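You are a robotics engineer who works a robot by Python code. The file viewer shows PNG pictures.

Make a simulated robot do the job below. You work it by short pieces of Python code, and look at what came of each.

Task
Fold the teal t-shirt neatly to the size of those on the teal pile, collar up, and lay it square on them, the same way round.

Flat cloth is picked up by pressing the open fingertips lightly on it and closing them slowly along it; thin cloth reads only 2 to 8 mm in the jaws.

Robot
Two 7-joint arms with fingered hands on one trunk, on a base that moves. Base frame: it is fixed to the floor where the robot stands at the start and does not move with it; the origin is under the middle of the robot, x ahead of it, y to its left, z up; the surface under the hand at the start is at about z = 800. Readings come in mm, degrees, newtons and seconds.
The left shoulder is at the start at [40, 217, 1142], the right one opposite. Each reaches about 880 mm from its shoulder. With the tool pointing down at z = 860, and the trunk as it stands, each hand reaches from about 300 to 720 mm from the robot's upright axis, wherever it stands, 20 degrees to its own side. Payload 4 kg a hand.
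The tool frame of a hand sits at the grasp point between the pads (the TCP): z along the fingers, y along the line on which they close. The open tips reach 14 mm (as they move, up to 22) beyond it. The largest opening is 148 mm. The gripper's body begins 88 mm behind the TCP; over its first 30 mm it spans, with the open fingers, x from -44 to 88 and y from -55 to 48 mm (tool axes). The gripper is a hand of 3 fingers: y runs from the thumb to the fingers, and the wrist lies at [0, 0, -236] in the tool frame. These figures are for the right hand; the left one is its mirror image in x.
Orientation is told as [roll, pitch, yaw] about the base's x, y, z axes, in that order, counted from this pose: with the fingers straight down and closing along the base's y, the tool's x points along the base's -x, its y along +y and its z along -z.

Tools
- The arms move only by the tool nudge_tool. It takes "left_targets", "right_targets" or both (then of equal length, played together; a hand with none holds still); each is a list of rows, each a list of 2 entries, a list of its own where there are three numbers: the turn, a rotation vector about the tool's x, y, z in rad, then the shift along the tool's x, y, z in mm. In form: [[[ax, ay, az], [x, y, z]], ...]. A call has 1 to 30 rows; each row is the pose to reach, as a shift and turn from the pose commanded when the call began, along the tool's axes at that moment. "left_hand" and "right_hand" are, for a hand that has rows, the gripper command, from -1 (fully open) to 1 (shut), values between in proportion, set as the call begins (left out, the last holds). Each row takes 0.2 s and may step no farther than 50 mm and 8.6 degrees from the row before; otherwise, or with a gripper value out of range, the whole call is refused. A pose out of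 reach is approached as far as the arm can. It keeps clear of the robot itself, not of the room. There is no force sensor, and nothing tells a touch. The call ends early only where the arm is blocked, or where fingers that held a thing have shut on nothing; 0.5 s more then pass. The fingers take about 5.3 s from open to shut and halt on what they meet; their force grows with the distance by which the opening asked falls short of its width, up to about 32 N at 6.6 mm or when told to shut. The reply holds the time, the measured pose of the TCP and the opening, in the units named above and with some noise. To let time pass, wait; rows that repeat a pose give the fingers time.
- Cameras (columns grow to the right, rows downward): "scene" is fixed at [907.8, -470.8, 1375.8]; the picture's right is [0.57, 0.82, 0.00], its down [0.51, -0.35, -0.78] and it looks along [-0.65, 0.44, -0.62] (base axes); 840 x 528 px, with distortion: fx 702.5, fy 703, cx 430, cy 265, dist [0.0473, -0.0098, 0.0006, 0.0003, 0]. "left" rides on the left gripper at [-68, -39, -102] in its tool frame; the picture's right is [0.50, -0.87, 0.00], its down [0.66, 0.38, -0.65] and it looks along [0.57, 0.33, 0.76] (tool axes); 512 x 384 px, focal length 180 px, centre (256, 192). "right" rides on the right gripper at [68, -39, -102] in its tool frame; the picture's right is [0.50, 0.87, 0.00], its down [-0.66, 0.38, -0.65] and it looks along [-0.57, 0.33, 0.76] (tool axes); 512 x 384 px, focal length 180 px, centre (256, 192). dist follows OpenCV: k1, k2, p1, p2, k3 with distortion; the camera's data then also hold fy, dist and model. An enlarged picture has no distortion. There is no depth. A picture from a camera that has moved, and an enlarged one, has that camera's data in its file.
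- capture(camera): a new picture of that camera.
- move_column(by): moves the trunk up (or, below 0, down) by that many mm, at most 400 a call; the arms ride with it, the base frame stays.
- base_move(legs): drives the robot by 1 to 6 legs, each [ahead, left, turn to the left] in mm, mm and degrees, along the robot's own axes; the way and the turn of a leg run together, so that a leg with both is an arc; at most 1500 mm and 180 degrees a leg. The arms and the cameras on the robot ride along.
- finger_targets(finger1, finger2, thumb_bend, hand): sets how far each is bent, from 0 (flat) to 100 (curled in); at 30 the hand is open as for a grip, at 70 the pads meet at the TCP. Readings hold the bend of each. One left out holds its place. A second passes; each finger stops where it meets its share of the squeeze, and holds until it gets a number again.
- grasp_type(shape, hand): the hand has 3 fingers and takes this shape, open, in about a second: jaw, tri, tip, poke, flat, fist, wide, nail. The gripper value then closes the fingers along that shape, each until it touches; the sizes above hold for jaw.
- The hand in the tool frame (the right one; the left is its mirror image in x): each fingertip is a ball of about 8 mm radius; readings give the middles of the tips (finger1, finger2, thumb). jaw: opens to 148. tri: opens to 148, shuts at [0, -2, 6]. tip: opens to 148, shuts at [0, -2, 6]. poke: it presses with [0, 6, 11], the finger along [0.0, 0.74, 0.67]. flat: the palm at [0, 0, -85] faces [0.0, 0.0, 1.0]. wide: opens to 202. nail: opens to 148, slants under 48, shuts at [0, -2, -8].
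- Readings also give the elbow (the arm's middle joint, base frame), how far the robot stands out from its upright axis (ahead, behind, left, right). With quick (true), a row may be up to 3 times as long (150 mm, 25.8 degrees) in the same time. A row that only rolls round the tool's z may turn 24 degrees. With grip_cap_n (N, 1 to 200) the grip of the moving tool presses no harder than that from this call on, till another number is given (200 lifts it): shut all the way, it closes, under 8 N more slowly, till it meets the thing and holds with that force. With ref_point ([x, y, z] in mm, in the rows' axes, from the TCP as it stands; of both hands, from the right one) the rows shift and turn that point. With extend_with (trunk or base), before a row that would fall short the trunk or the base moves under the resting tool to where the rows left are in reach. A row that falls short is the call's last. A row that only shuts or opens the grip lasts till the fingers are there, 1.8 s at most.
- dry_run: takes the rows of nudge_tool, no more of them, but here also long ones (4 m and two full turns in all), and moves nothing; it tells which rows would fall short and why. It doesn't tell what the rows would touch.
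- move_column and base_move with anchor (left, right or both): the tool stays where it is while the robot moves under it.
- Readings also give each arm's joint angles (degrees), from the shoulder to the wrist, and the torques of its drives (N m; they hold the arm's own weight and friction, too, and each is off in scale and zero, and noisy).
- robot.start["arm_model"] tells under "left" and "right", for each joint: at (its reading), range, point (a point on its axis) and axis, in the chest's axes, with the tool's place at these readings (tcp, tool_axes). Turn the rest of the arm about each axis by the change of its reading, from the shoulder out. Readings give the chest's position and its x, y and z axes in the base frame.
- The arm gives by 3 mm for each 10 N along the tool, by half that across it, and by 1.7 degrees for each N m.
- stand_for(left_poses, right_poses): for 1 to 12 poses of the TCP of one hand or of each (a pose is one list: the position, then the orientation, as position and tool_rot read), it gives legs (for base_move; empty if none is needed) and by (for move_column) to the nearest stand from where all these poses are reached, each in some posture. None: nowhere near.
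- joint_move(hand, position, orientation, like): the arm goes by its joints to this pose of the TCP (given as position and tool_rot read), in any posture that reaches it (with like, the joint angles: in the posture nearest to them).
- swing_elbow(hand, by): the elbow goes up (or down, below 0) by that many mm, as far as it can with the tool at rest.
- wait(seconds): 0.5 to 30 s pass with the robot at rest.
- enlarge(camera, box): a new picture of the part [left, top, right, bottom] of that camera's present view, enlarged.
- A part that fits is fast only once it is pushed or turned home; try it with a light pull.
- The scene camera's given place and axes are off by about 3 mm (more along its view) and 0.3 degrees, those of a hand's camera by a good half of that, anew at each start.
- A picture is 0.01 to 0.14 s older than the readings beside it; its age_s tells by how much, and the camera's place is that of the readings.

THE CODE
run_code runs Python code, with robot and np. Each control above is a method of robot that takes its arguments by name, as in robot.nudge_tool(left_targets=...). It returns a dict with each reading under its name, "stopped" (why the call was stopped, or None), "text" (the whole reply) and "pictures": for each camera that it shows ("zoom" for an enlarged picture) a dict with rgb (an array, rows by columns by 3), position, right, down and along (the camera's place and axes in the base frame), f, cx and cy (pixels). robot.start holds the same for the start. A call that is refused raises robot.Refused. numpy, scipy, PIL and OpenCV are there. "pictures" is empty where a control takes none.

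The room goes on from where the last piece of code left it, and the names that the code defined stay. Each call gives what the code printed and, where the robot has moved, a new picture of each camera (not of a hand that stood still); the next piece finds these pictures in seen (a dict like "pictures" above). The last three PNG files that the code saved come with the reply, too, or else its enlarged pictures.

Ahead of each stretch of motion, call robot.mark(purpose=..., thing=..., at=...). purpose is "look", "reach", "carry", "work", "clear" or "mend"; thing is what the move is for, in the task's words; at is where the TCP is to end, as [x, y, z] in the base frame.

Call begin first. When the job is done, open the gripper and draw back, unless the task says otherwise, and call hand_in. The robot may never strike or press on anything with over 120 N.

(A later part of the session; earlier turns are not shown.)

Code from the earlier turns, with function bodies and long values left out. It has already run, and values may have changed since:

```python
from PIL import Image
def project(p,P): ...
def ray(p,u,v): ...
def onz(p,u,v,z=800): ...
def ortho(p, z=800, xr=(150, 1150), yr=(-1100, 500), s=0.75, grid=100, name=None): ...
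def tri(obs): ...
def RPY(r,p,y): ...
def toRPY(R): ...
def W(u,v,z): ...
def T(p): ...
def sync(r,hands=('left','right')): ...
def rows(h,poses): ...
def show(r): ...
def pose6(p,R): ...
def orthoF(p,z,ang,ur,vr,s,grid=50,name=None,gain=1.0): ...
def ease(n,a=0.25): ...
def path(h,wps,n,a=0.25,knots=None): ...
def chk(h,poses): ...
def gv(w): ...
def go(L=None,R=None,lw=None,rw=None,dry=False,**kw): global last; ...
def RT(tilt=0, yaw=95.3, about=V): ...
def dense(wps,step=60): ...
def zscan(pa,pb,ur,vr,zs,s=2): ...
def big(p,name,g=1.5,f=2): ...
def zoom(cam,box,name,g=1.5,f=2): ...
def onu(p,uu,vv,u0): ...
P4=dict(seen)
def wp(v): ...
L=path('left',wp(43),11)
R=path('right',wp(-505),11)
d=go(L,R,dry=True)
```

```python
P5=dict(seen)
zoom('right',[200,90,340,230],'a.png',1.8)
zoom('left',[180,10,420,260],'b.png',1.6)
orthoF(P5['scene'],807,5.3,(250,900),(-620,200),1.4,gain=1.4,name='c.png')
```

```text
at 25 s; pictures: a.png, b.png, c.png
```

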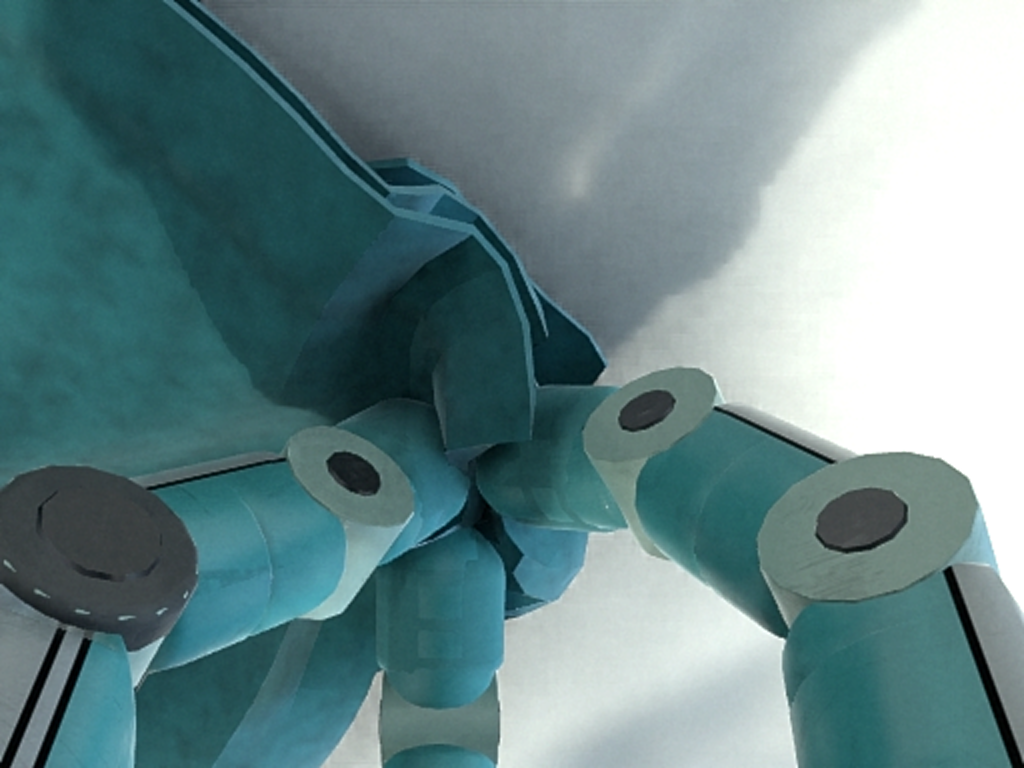

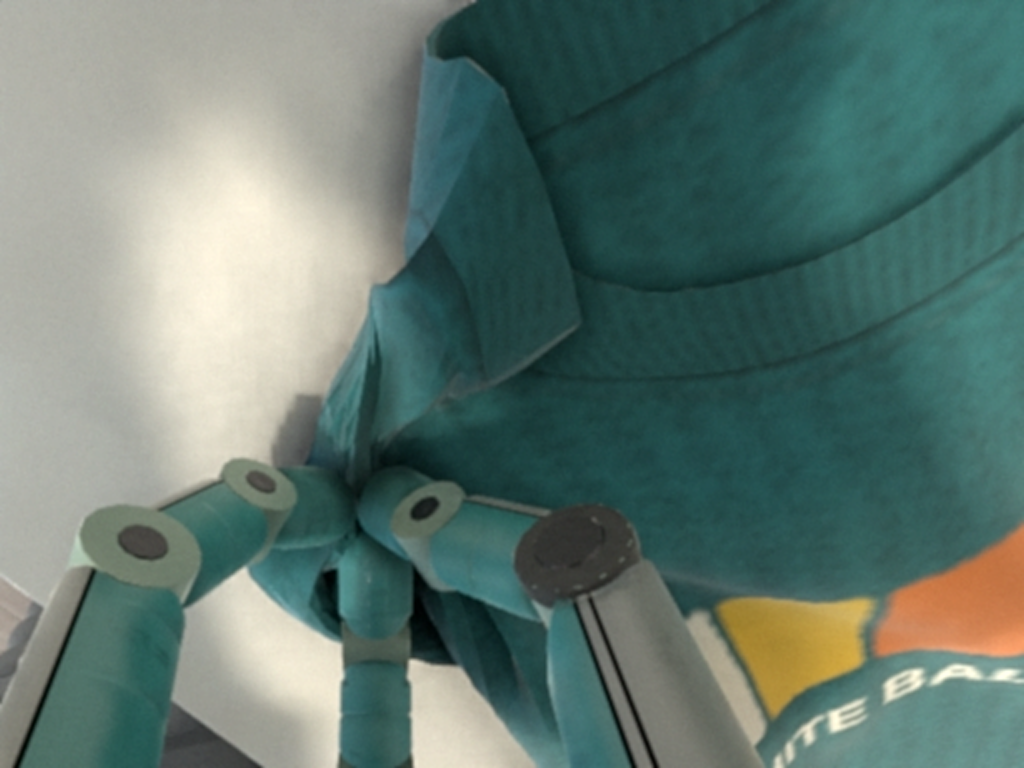

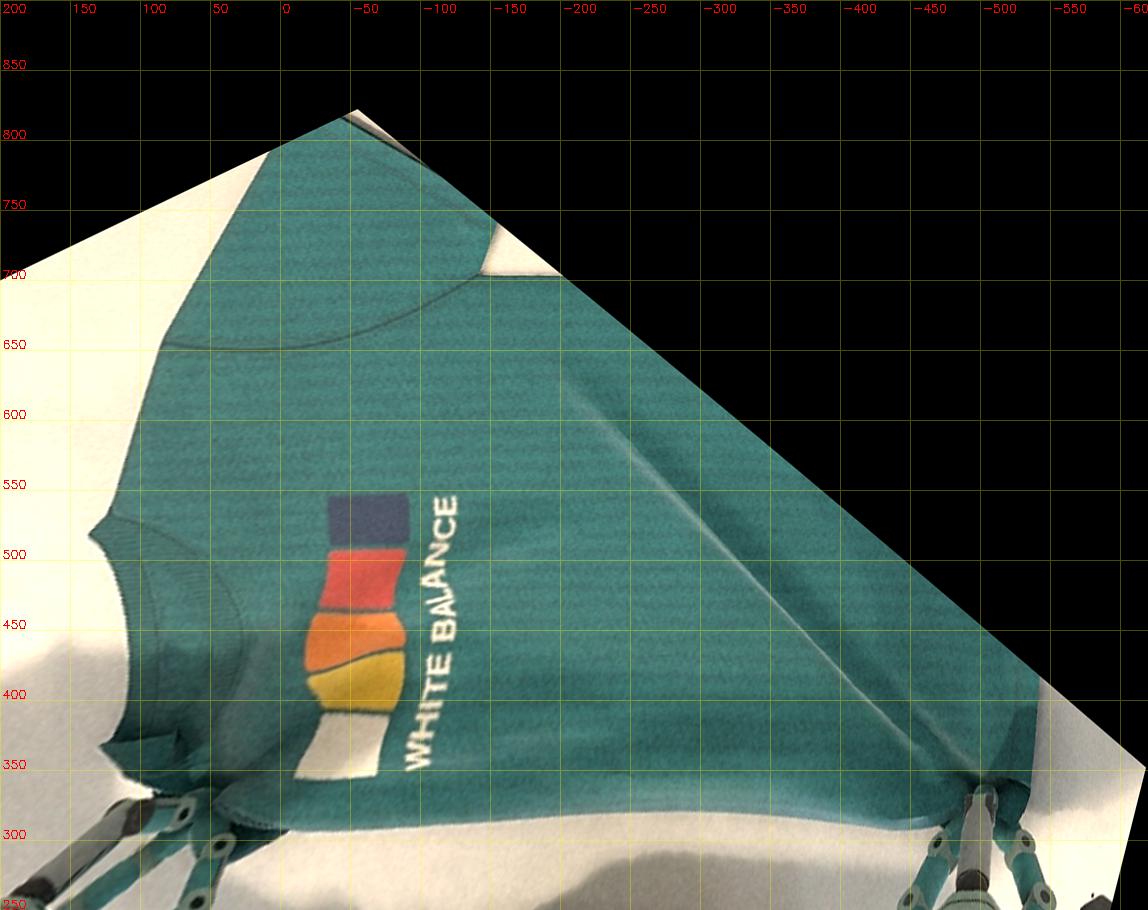

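```python
robot.mark(purpose='clear',thing='teal t-shirt',at=W(325,-522,835).round().tolist())
L=path('left',[(W(332,52,821),RT()),(W(328,60,832),RT())],10,a=0.1,knots=[0,.55,1]); R=path('right',[(W(332,-514,821),RT()),(W(328,-522,832),RT())],10,a=0.1,knots=[0,.55,1])
d=go(L,R,dry=True)
if 'every row is in reach' in d['text']:
    r=go(L,R,lw=64,rw=64)
    robot.mark(purpose='reach',thing='teal t-shirt',at=W(582,-522,880).round().tolist())
    def wp(v): return [(W(340,v,885),RT()),(W(450,v,915),RT()),(W(582,v,880),RT())]
    L=path('left',wp(60),12); R=path('right',wp(-522),12)
    r=go(L,R)
```

```text
{'left': (np.float64(4.4), np.float64(0.0)), 'right': (np.float64(4.4), np.float64(0.0))}
every row is in reach
left fingertips at the last pose, as now bent (base frame): [[311.0, 97.0, 826.0], [317.0, 81.0, 831.0], [326.0, 90.0, 826.0]]
right fingertips at the last pose, as now bent (base frame): [[367.0, -499.0, 826.0], [367.0, -479.0, 830.0], [378.0, -489.0, 826.0]]
t 27.4 stopped None base [27.4, -222.4, -0.0] chest [33.3, -223.7, 1141.9]
left [321.2, 90.1, 831.5] uvz [328.1  60.  831.5] [-0.4, 0.2, 95.2] w 64.9 tips [[-35.1, 20.0, 6.3], [34.9, 20.0, 6.1], [0.1, -40.1, 6.9]] bend [53.0, 53.0, 52.0] 
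   q [80.4, 74.6, -98.1, 142.7, -135.8, 97.6, 45.0] tq [9.44, 3.31, 3.5, 1.23, 0.2, -0.07, 0.08] elbow [193.0, 337.0, 1117.0]
right [374.9, -489.8, 831.4] uvz [ 328.1 -522.3  831.4] [0.0, -0.1, 95.5] w 16.7 tips [[7.5, 3.5, 3.1], [-7.8, 3.5, 3.2], [0.4, -12.8, 3.6]] bend [71.0, 71.0, 65.0] 
   q [78.0, 61.5, -92.2, 134.5, -135.0, 102.2, 36.4] tq [9.15, 2.79, 6.38, 2.49, -0.09, 0.41, -0.04] elbow [265.0, -747.0, 1100.0]
left meas-cmd [ 0.1  0.1 -0.5]
right meas-cmd [ 0.1 -0.3 -0.6]
t 30.6 stopped None base [27.3, -222.4, -0.0] chest [35.4, -223.5, 1142.8]
left [574.2, 113.6, 880.9] uvz [582.2  60.1 880.9] [-0.4, 0.2, 95.2] w 64.9 tips [[-35.1, 20.0, 6.3], [34.9, 20.0, 6.1], [0.1, -40.1, 6.9]] bend [53.0, 53.0, 53.0] 
   q [89.9, 50.3, -94.3, 86.7, -122.1, 102.6, 9.7] tq [17.59, 0.3, 6.14, -0.58, 0.19, -0.09, 0.08] elbow [326.0, 254.0, 1141.0]
right [627.6, -465.5, 880.0] uvz [ 581.9 -521.5  880. ] [0.0, -0.1, 95.5] w 63.8 tips [[34.9, 19.8, 5.9], [-34.4, 19.8, 5.9], [0.1, -39.8, 6.8]] bend [53.0, 53.0, 53.0] 
   q [88.5, 34.0, -92.0, 73.5, -123.5, 104.8, 1.1] tq [15.07, 0.13, 7.38, 1.08, -0.15, 0.11, 0.12] elbow [389.0, -620.0, 1134.0]
left meas-cmd [0.2 0.1 0.9]
right meas-cmd [-0.1  0.5  0. ]
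at 31 s; pictures: scene, right, left
```

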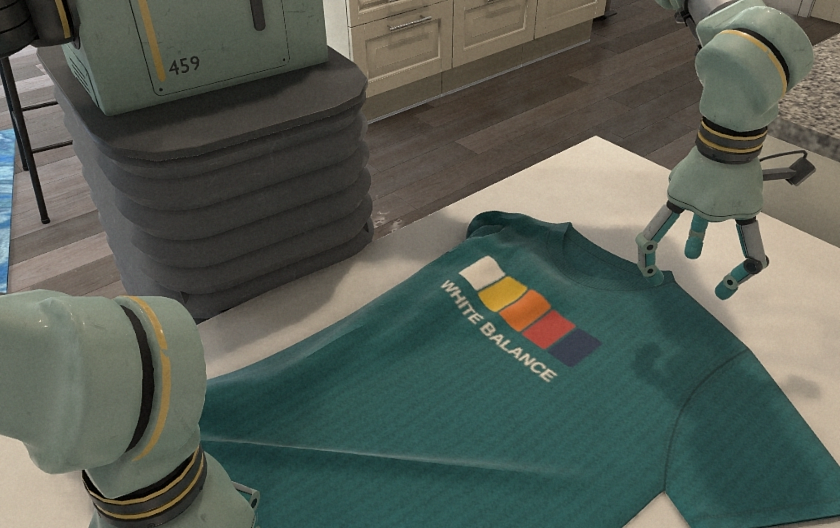

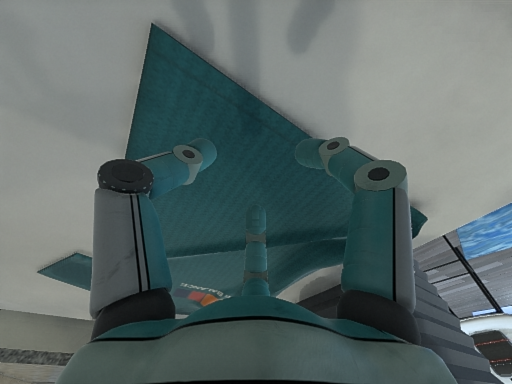

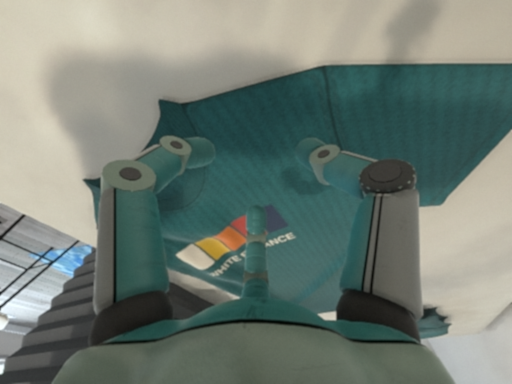

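```python
P6=dict(seen)
orthoF(P6['scene'],807,5.3,(220,850),(-620,200),1.4,gain=1.4,name='a.png')
i1=orthoF(P6['left'],804,5.3,(220,850),(-220,200),1.4,gain=1.4); i2=orthoF(P6['right'],804,5.3,(220,850),(-640,-220),1.4,gain=1.6)
Image.fromarray(np.hstack([i1,i2])).save('b.png')
zoom('scene',[400,180,640,330],'c.png',1.6,1)
```

```text
at 31 s; pictures: a.png, b.png, c.png
```

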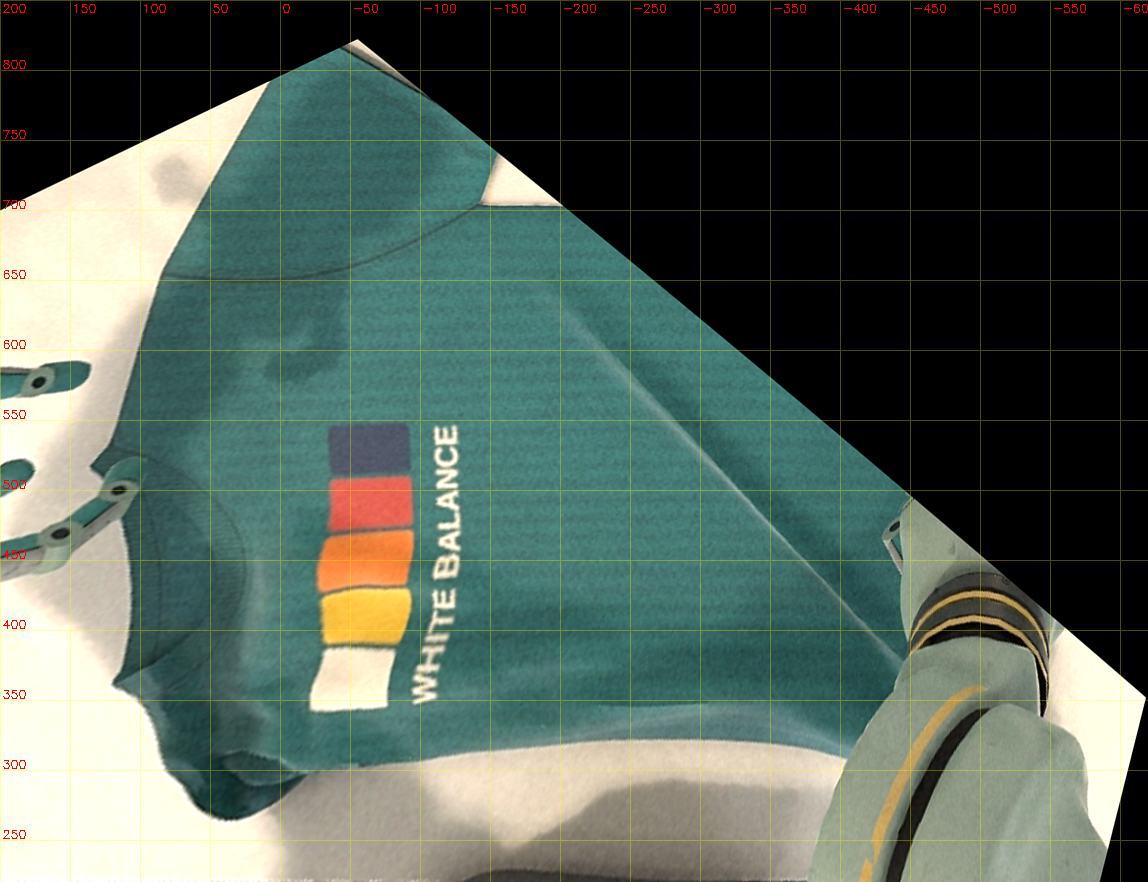

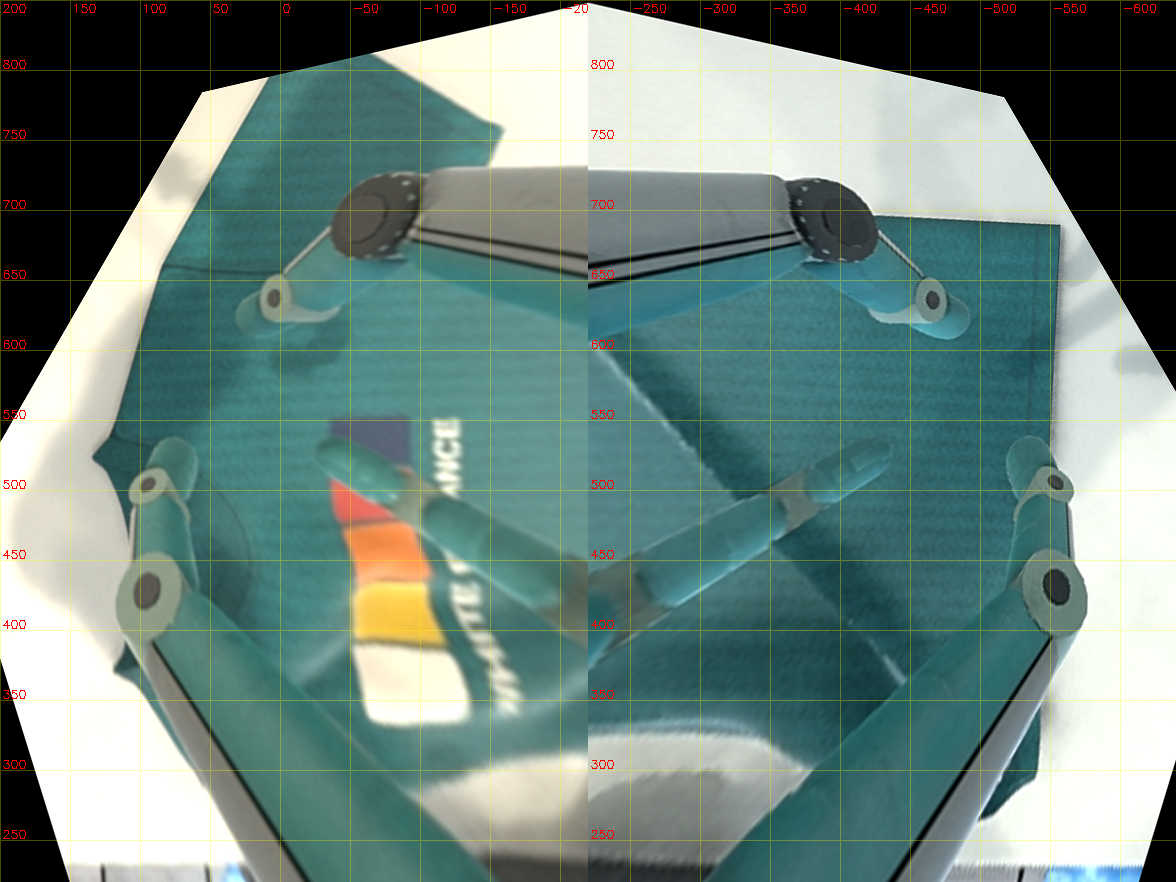

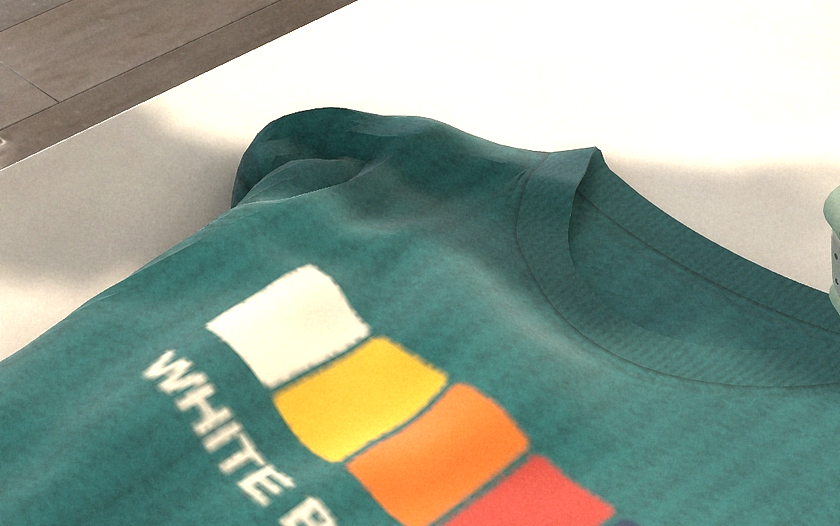

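```python
zl=zoom('left',[140,190,320,325],'a.png',1.5)
zs=zoom('scene',[430,230,630,400],'b.png',1.5,1)
zr=zoom('right',[260,170,460,320],'c.png',1.8)
```

```text
at 31 s; pictures: a.png, b.png, c.png
```

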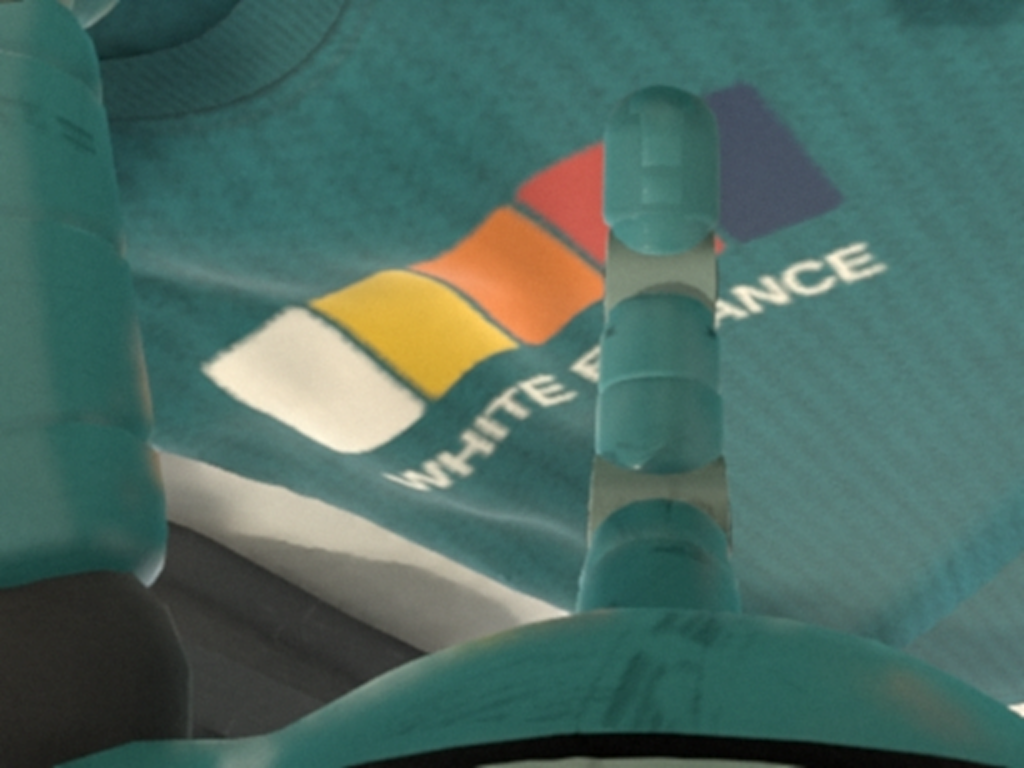

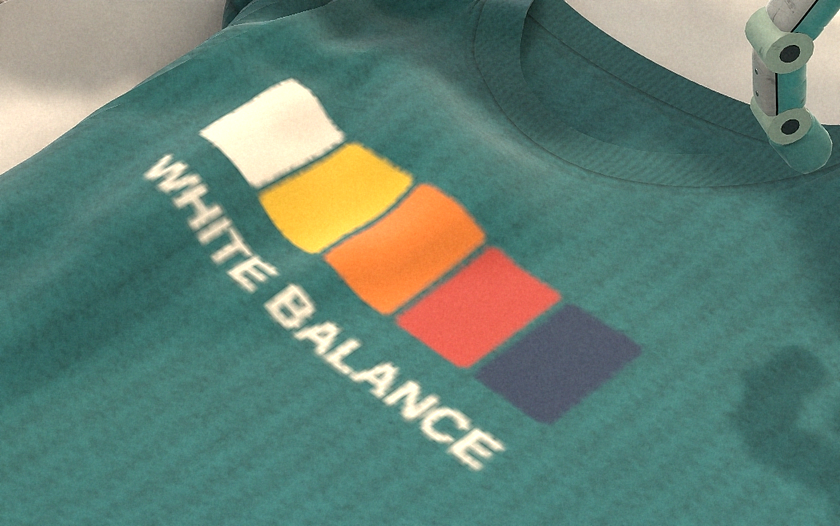

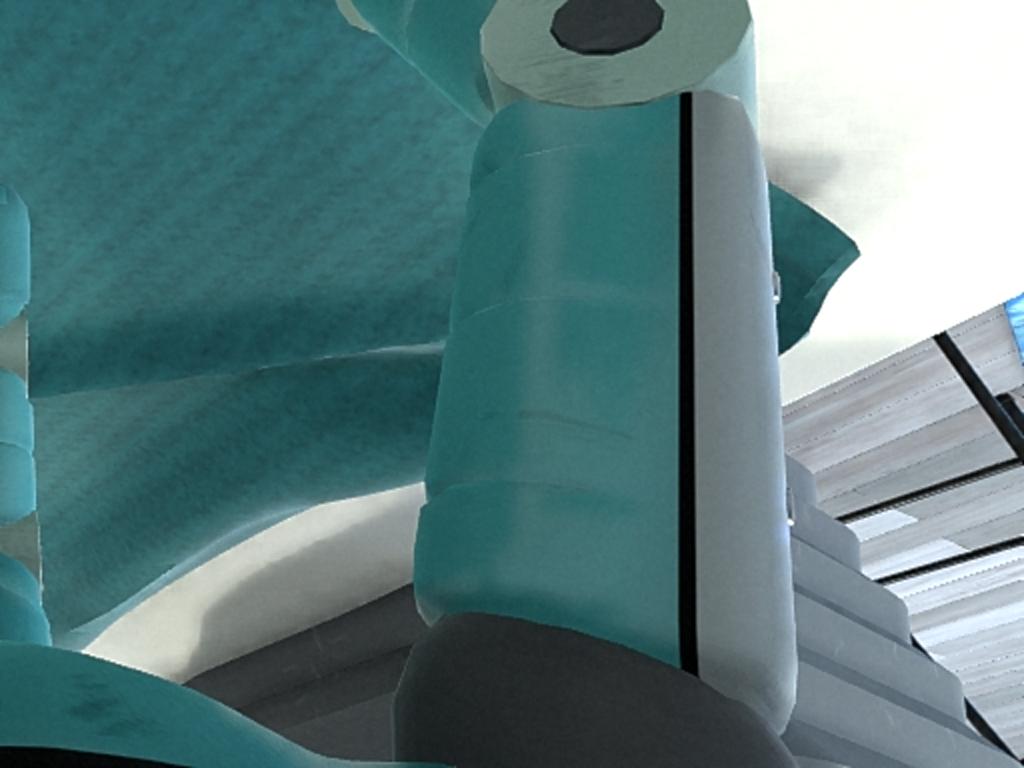

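```python
for n,a,b in [('white TL',(293,78),(203,369)),('white BL',(199,133),(355,455)),('w/y top',(347,140),(306,304)),('w/y bot',(259,189),(428,403)),('y/o top',(416,181),(409,268)),('y/o bot',(322,254),(522,346)),('o/r top',(488,244),(513,199)),('navy TR',(642,350),(748,82)),('navy BR',(546,426),(844,199)),('W',(143,177),(420,493))]:
    X,e=tri([(zs,*a),(zl,b[0]/2,b[1]/2)]); print(n,T(X).round(),e)
```

```text
white TL [367. -42. 827.] [array([2., 8.]), array([-4.9,  4.5])]
white BL [ 374. -100.  831.] [array([ 3.2, 10.9]), array([-5.5,  5.7])]
w/y top [401. -44. 816.] [array([3.1, 8.8]), array([-5.2,  4.8])]
w/y bot [406. -97. 823.] [array([2.8, 7.7]), array([-3.8,  4. ])]
y/o top [440. -43. 818.] [array([ 4.5, 10.2]), array([-6.1,  5.8])]
y/o bot [441. -96. 814.] [array([3.1, 6.6]), array([-3.3,  3.3])]
o/r top [476. -41. 810.] [array([4.5, 7.7]), array([-4.7,  4.5])]
navy TR [549. -36. 807.] [array([6. , 6.3]), array([-4.7,  4.3])]
navy BR [551. -91. 806.] [array([5.9, 6.5]), array([-4. ,  3.7])]
W [ 377. -132.  830.] [array([1.8, 6. ]), array([-2.7,  2.9])]
at 31 s; pictures: none, as the robot has not moved
```

```python
YL,YR=65.3,125.3
L=path('left',[(W(596,97,845),RT(0,YL)),(W(596,97,814),RT(0,YL))],10,a=0.35,knots=[0,.72,1]); R=path('right',[(W(586,-550,845),RT(0,YR)),(W(586,-550,814),RT(0,YR))],10,a=0.35,knots=[0,.72,1])
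def wp(u,v,y): return [(W(u,v,816),RT(0,y)),(W(530,v,920),RT(-3,y)),(W(440,v,1010),RT(-7,y)),(W(320,v,1055),RT(-12,y)),(W(470,v,890),RT(-6,y)),(W(u,v,821),RT(0,y))]
d=go(L+wp(572,84,YL),R+wp(562,-537,YR),dry=True); print(chk('left',L),chk('right',R))
if 'every row is in reach' in d['text']:
    robot.mark(purpose='reach',thing='teal t-shirt',at=W(586,-550,814).round().tolist())
    r=go(L,R,lw=56,rw=56)
```

```text
{'left': (np.float64(223.0), np.float64(6.4)), 'right': (np.float64(223.0), np.float64(6.4))}
every row is in reach
left fingertips at the last pose, as now bent (base frame): [[559.0, 177.0, 816.0], [530.0, 113.0, 816.0], [599.0, 120.0, 816.0]]
right fingertips at the last pose, as now bent (base frame): [[613.0, -521.0, 815.0], [573.0, -466.0, 815.0], [642.0, -459.0, 815.0]]
(np.float64(12.6), np.float64(6.4)) (np.float64(12.6), np.float64(6.4))
t 33.3 stopped None base [27.3, -222.4, -0.0] chest [34.5, -223.4, 1142.9]
left [585.0, 151.6, 816.1] uvz [596.5  96.9 816.1] [-0.2, 0.2, 65.4] w 55.9 tips [[-31.4, 18.7, 6.1], [31.4, 18.5, 4.8], [-0.5, -35.5, 6.3]] bend [55.0, 55.0, 55.0] 
   q [84.4, 49.9, -97.6, 77.5, -118.3, 92.2, -24.2] tq [16.81, 1.39, 4.62, -0.4, 0.22, 0.01, -0.06] elbow [326.0, 253.0, 1115.0]
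right [634.5, -492.8, 816.4] uvz [ 586.3 -549.3  816.4] [-0.1, -0.2, 125.1] w 55.1 tips [[30.2, 17.7, 5.5], [-30.5, 18.7, 6.3], [0.8, -36.6, 6.5]] bend [55.0, 55.0, 55.0] 
   q [83.7, 34.1, -95.5, 67.5, -120.0, 95.0, -30.1] tq [13.27, 0.39, 5.64, 1.08, -0.21, -0.17, 0.02] elbow [386.0, -621.0, 1106.0]
left meas-cmd [ 0.5 -0.   2.1]
right meas-cmd [0.2 0.7 2.4]
at 33 s; pictures: scene, right, left
```

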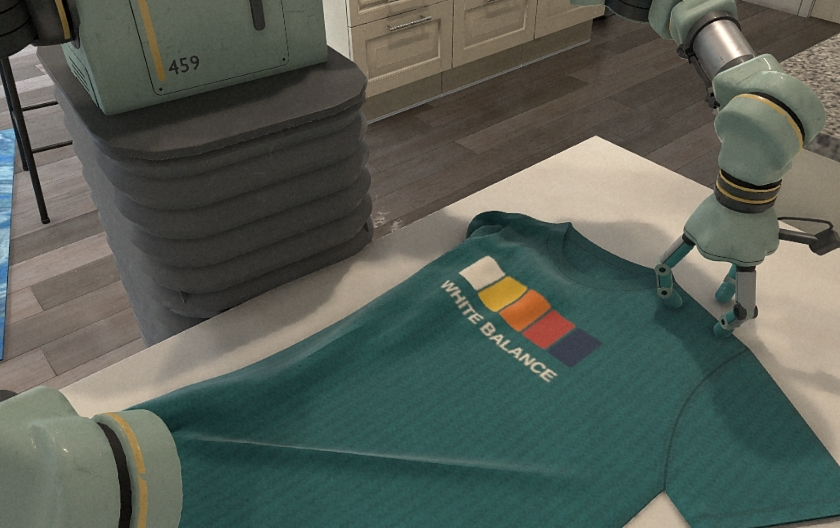

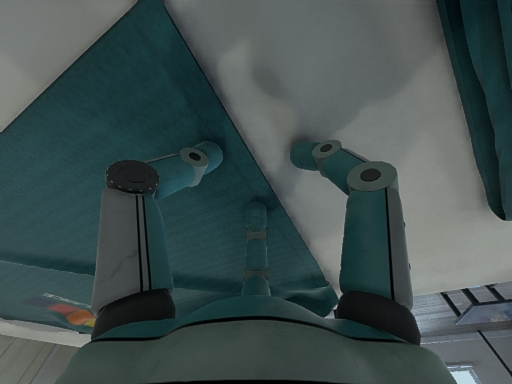

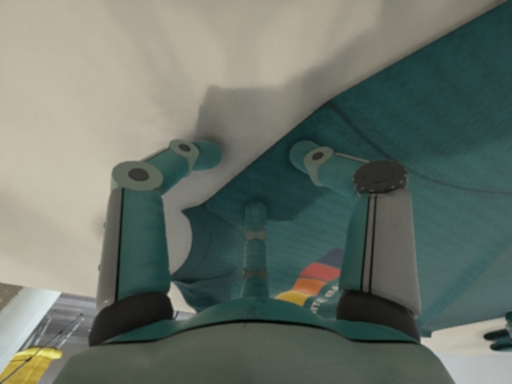

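```python
robot.mark(purpose='work',thing='teal t-shirt',at=W(565,-537,814).round().tolist())
L=path('left',[(W(575,84,814),RT(0,YL))],11,a=0.1); R=path('right',[(W(565,-537,814),RT(0,YR))],11,a=0.1)
r=go(L+L[-1:],R+R[-1:],lw=0,rw=0)
zoom('right',[170,90,370,260],'a.png',1.8)
zoom('left',[150,90,350,260],'b.png',1.6)
zoom('scene',[600,240,800,370],'c.png',1.5,1)
```

```text
t 36.4 stopped None base [27.3, -222.4, -0.0] chest [33.9, -222.9, 1142.9]
left [565.6, 136.9, 817.2] uvz [575.8  84.1 817.2] [-0.5, 0.1, 65.4] w 0.0 tips [[-6.0, 2.6, 7.3], [8.8, 5.7, 6.5], [-0.2, -7.5, 6.7]] bend [70.0, 69.0, 70.0] 
   q [84.4, 51.9, -97.4, 84.8, -120.0, 92.3, -18.7] tq [14.6, 2.56, 3.65, -0.53, 0.29, 0.32, 0.03] elbow [317.0, 262.0, 1115.0]
right [612.6, -478.0, 816.7] uvz [ 565.8 -532.5  816.7] [-0.6, 0.3, 125.5] w 0.0 tips [[5.3, 3.6, 7.4], [-8.0, 7.4, 4.9], [0.0, -7.1, 6.0]] bend [70.0, 69.0, 70.0] 
   q [83.5, 36.5, -95.3, 76.5, -121.9, 94.6, -23.5] tq [11.38, 4.52, 3.73, -0.73, -1.16, -0.1, 0.05] elbow [379.0, -634.0, 1105.0]
left meas-cmd [0.8 0.1 3.2]
right meas-cmd [0.4 4.5 2.7]
at 37 s; pictures: scene, right, left, a.png, b.png, c.png
```

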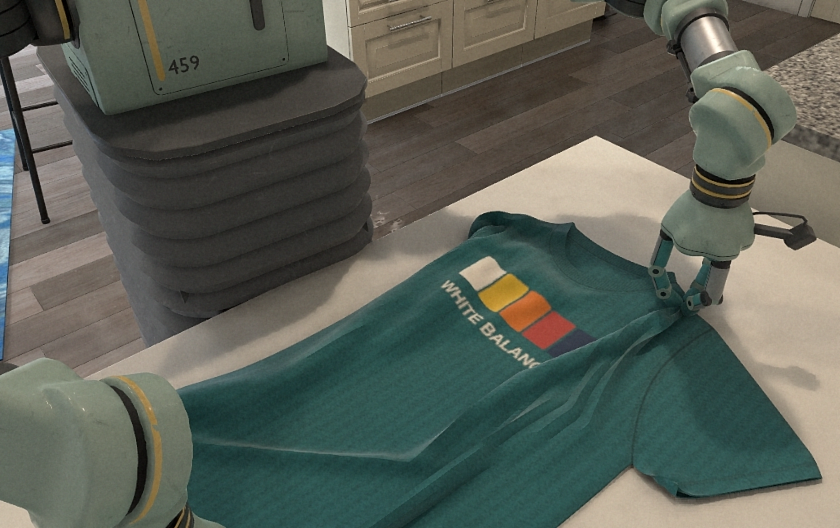

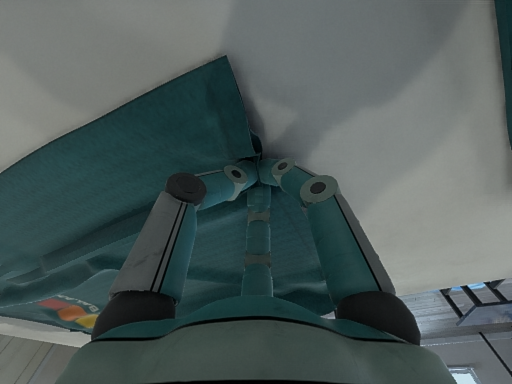

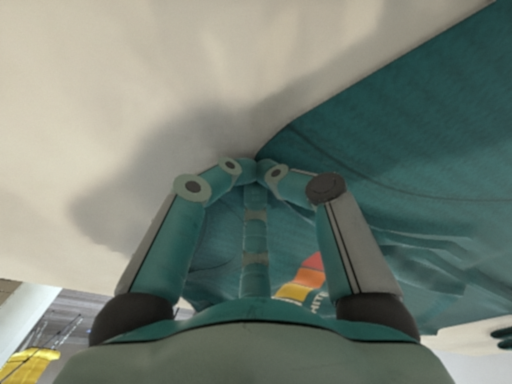

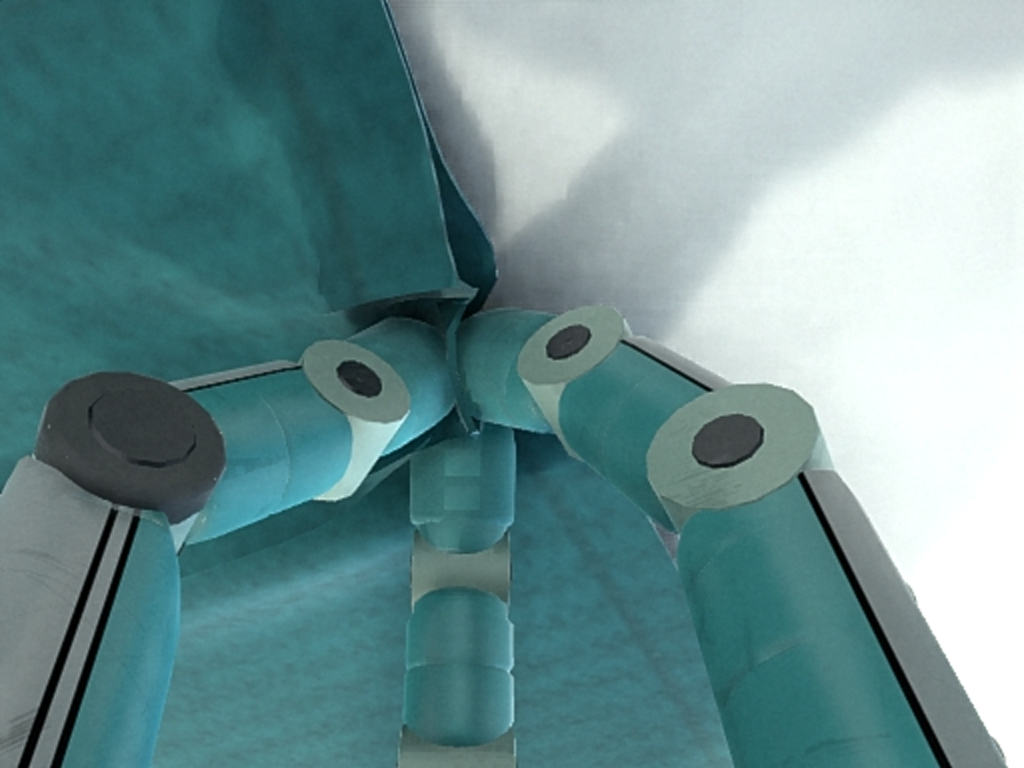

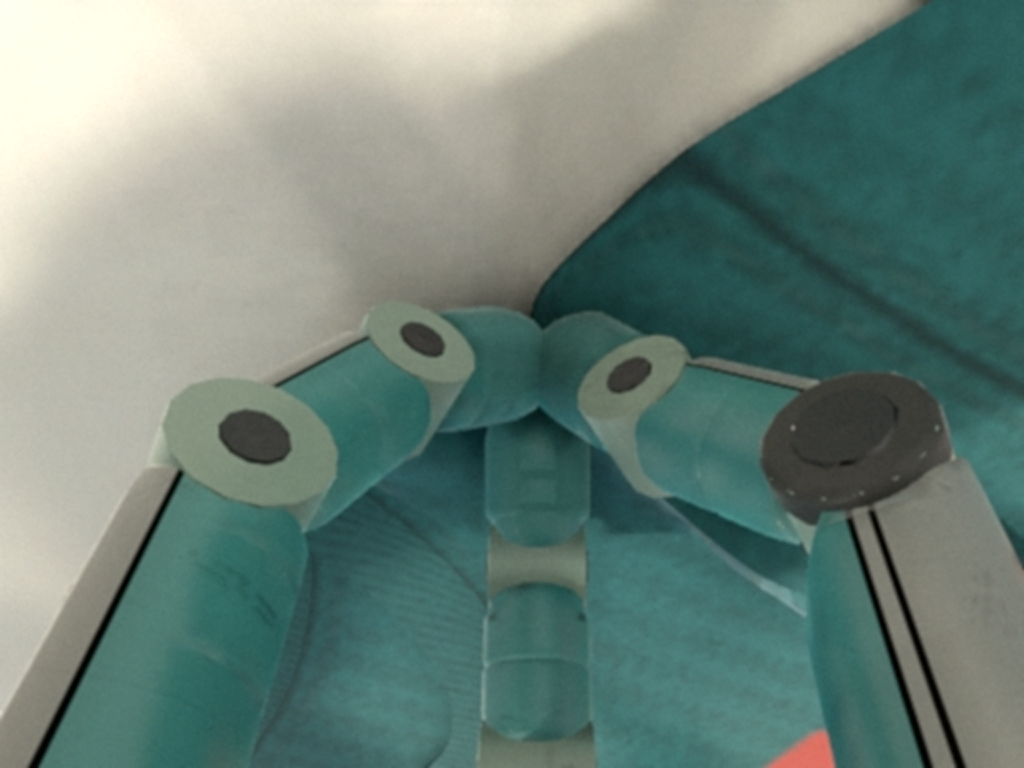

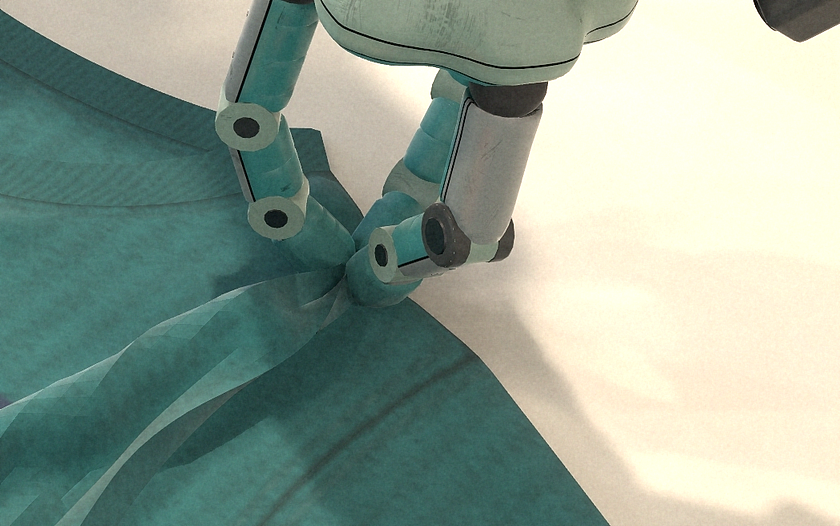

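```python
robot.mark(purpose='work',thing='teal t-shirt',at=W(558,-534,850).round().tolist())
L=path('left',[(W(568,82,850),RT(0,YL))],5,a=0.4); R=path('right',[(W(558,-533,850),RT(0,YR))],5,a=0.4)
r=go(L,R)
zoom('right',[170,90,370,260],'a.png',1.8)
zoom('left',[150,90,350,260],'b.png',1.6)
zoom('scene',[600,220,800,350],'c.png',1.5,1)
```

```text
t 38.6 stopped None base [27.4, -222.4, -0.0] chest [35.4, -223.4, 1142.8]
left [558.4, 134.4, 850.5] uvz [568.4  82.2 850.5] [-0.2, 0.1, 65.4] w 0.0 tips [[-6.8, 1.9, 5.7], [8.8, 5.7, 6.5], [0.0, -8.4, 5.8]] bend [70.0, 69.0, 70.0] 
   q [88.5, 53.5, -97.7, 88.5, -120.1, 96.7, -18.7] tq [17.49, 1.53, 6.22, 0.54, 0.3, -0.03, -0.03] elbow [311.0, 268.0, 1133.0]
right [604.9, -478.3, 849.6] uvz [ 558.1 -532.1  849.6] [-0.2, 0.0, 125.3] w 0.0 tips [[5.3, 3.6, 7.4], [-8.0, 7.4, 4.9], [0.0, -7.1, 6.0]] bend [69.0, 69.0, 70.0] 
   q [87.2, 38.1, -95.6, 80.3, -121.2, 98.5, -23.1] tq [14.69, 1.3, 7.42, 1.52, -0.01, 0.32, 0.06] elbow [375.0, -642.0, 1126.0]
left meas-cmd [0.4 0.3 0.5]
right meas-cmd [ 0.1  0.9 -0.4]
at 39 s; pictures: scene, right, left, a.png, b.png, c.png
```

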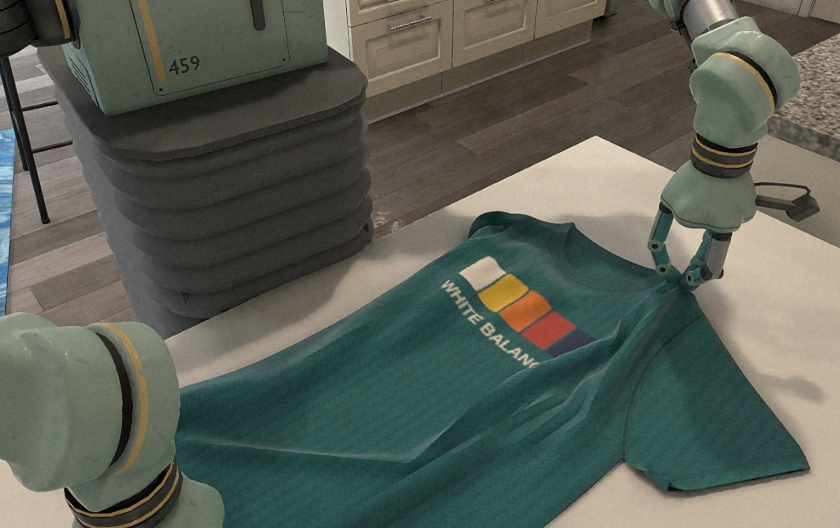

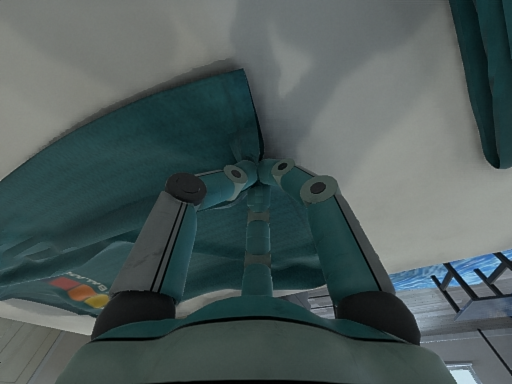

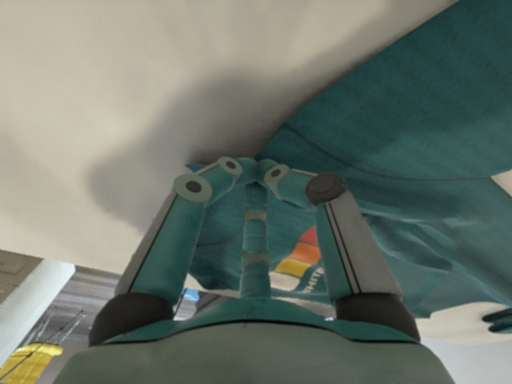

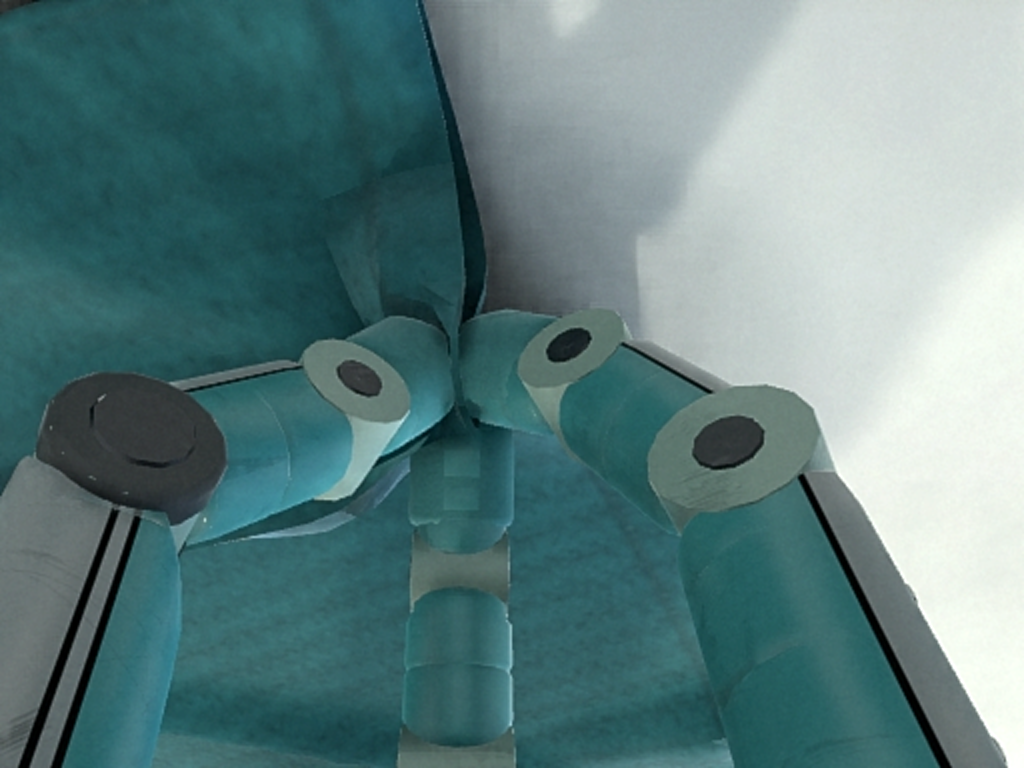

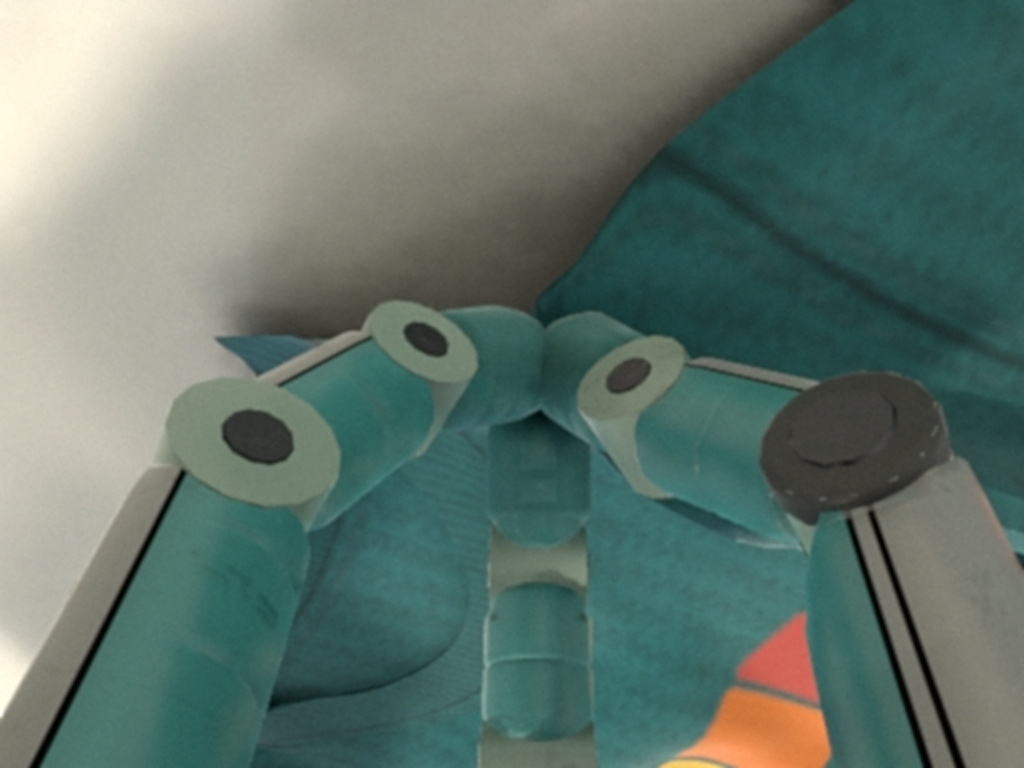

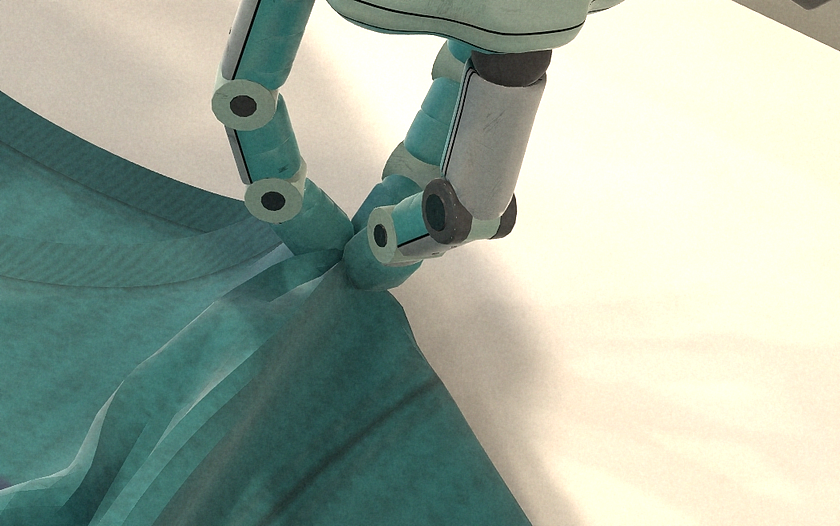

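```python
robot.mark(purpose='work',thing='teal t-shirt',at=W(318,-531,1050).round().tolist())
def wp(du,v,y): return [(W(522+du,v,922),RT(-3,y)),(W(435+du,v,1006),RT(-7,y)),(W(320+du,v,1050),RT(-12,y))]
L=path('left',wp(3,81,YL),17); R=path('right',wp(-3,-531,YR),17)
print(chk('left',L))
r=go(L,R)
```

```text
(np.float64(26.5), np.float64(1.0))
t 42.8 stopped None base [27.4, -222.4, -0.0] chest [33.7, -223.6, 1142.8]
left [313.5, 110.8, 1049.2] uvz [ 322.4   81.4 1049.2] [10.3, 6.1, 66.0] w 0.0 tips [[-6.0, 1.5, 6.1], [8.8, 5.7, 6.5], [0.0, -8.4, 5.8]] bend [71.0, 69.0, 70.0] 
   q [118.6, 72.1, -93.6, 128.6, -108.8, 137.2, -14.8] tq [10.58, -4.79, 4.62, -2.32, 0.5, 0.3, -0.01] elbow [195.0, 331.0, 1210.0]
right [364.4, -499.7, 1049.6] uvz [ 316.7 -531.2 1049.6] [10.2, -6.2, 125.0] w 0.0 tips [[5.3, 3.6, 7.4], [-8.0, 7.4, 4.9], [0.0, -7.1, 6.0]] bend [70.0, 69.0, 70.0] 
   q [114.1, 57.9, -92.4, 122.4, -106.1, 130.4, -15.1] tq [9.7, -2.54, 6.48, -0.74, 0.07, 0.42, 0.03] elbow [270.0, -734.0, 1232.0]
left meas-cmd [-0.6  0.3 -0.8]
right meas-cmd [-0.3 -0.3 -0.4]
at 43 s; pictures: scene, right, left
```

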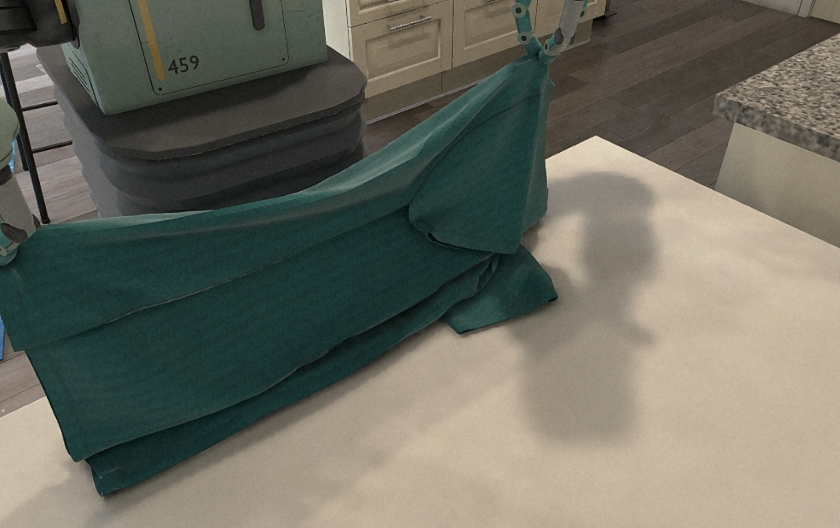

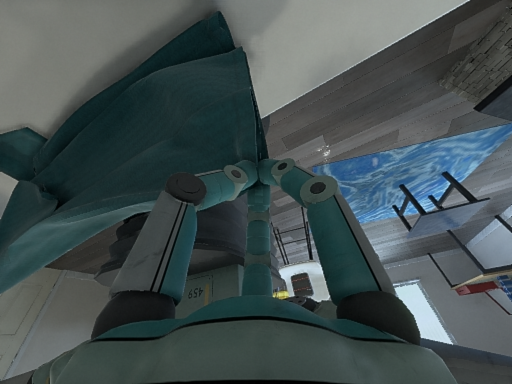

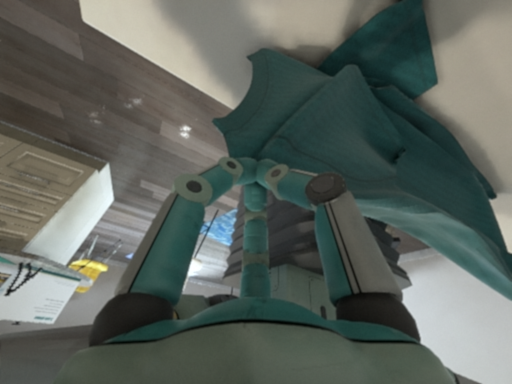

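```python
P7=dict(seen)
zoom('scene',[330,40,600,350],'a.png',2.0,1.3)
zoom('scene',[0,200,400,510],'b.png',2.0,1.3)
zoom('left',[200,0,512,260],'c.png',1.8)
for q in((40,225),(120,218),(200,209),(300,192),(400,139),(480,85),(520,62)): print('ridge',q,onu(P7['scene'],*q,320))
for n,q in [('hem flap corner',(100,496)),('flap edge',(250,421)),('flap edge',(350,367)),('armpit',(444,319)),('cuff',(460,334)),('tip',(556,298)),('sl',(527,248))]: print(n,T(onz(P7['scene'],*q,806)).round())
print('far sleeve tip',T(tri([(P7['scene'],516,252),(P7['left'],354,65)])[0]),tri([(P7['scene'],516,252),(P7['left'],354,65)])[1])
```

```text
ridge (40, 225) [ 320. -496. 1057.]
ridge (120, 218) [ 320. -439. 1039.]
ridge (200, 209) [ 320. -372. 1019.]
ridge (300, 192) [ 320. -271.  996.]
ridge (400, 139) [ 320. -144. 1011.]
ridge (480, 85) [ 320.  -28. 1039.]
ridge (520, 62) [ 320.   35. 1049.]
hem flap corner [ 377. -542.  806.]
flap edge [ 388. -396.  806.]
flap edge [ 392. -276.  806.]
armpit [ 399. -146.  806.]
cuff [ 431. -149.  806.]
tip [459. -16. 806.]
sl [365.  31. 806.]
far sleeve tip [386.78221148 -12.6815174  832.3       ] [array([1.4, 0.6]), array([-0.5,  1.7])]
at 44 s; pictures: a.png, b.png, c.png
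```

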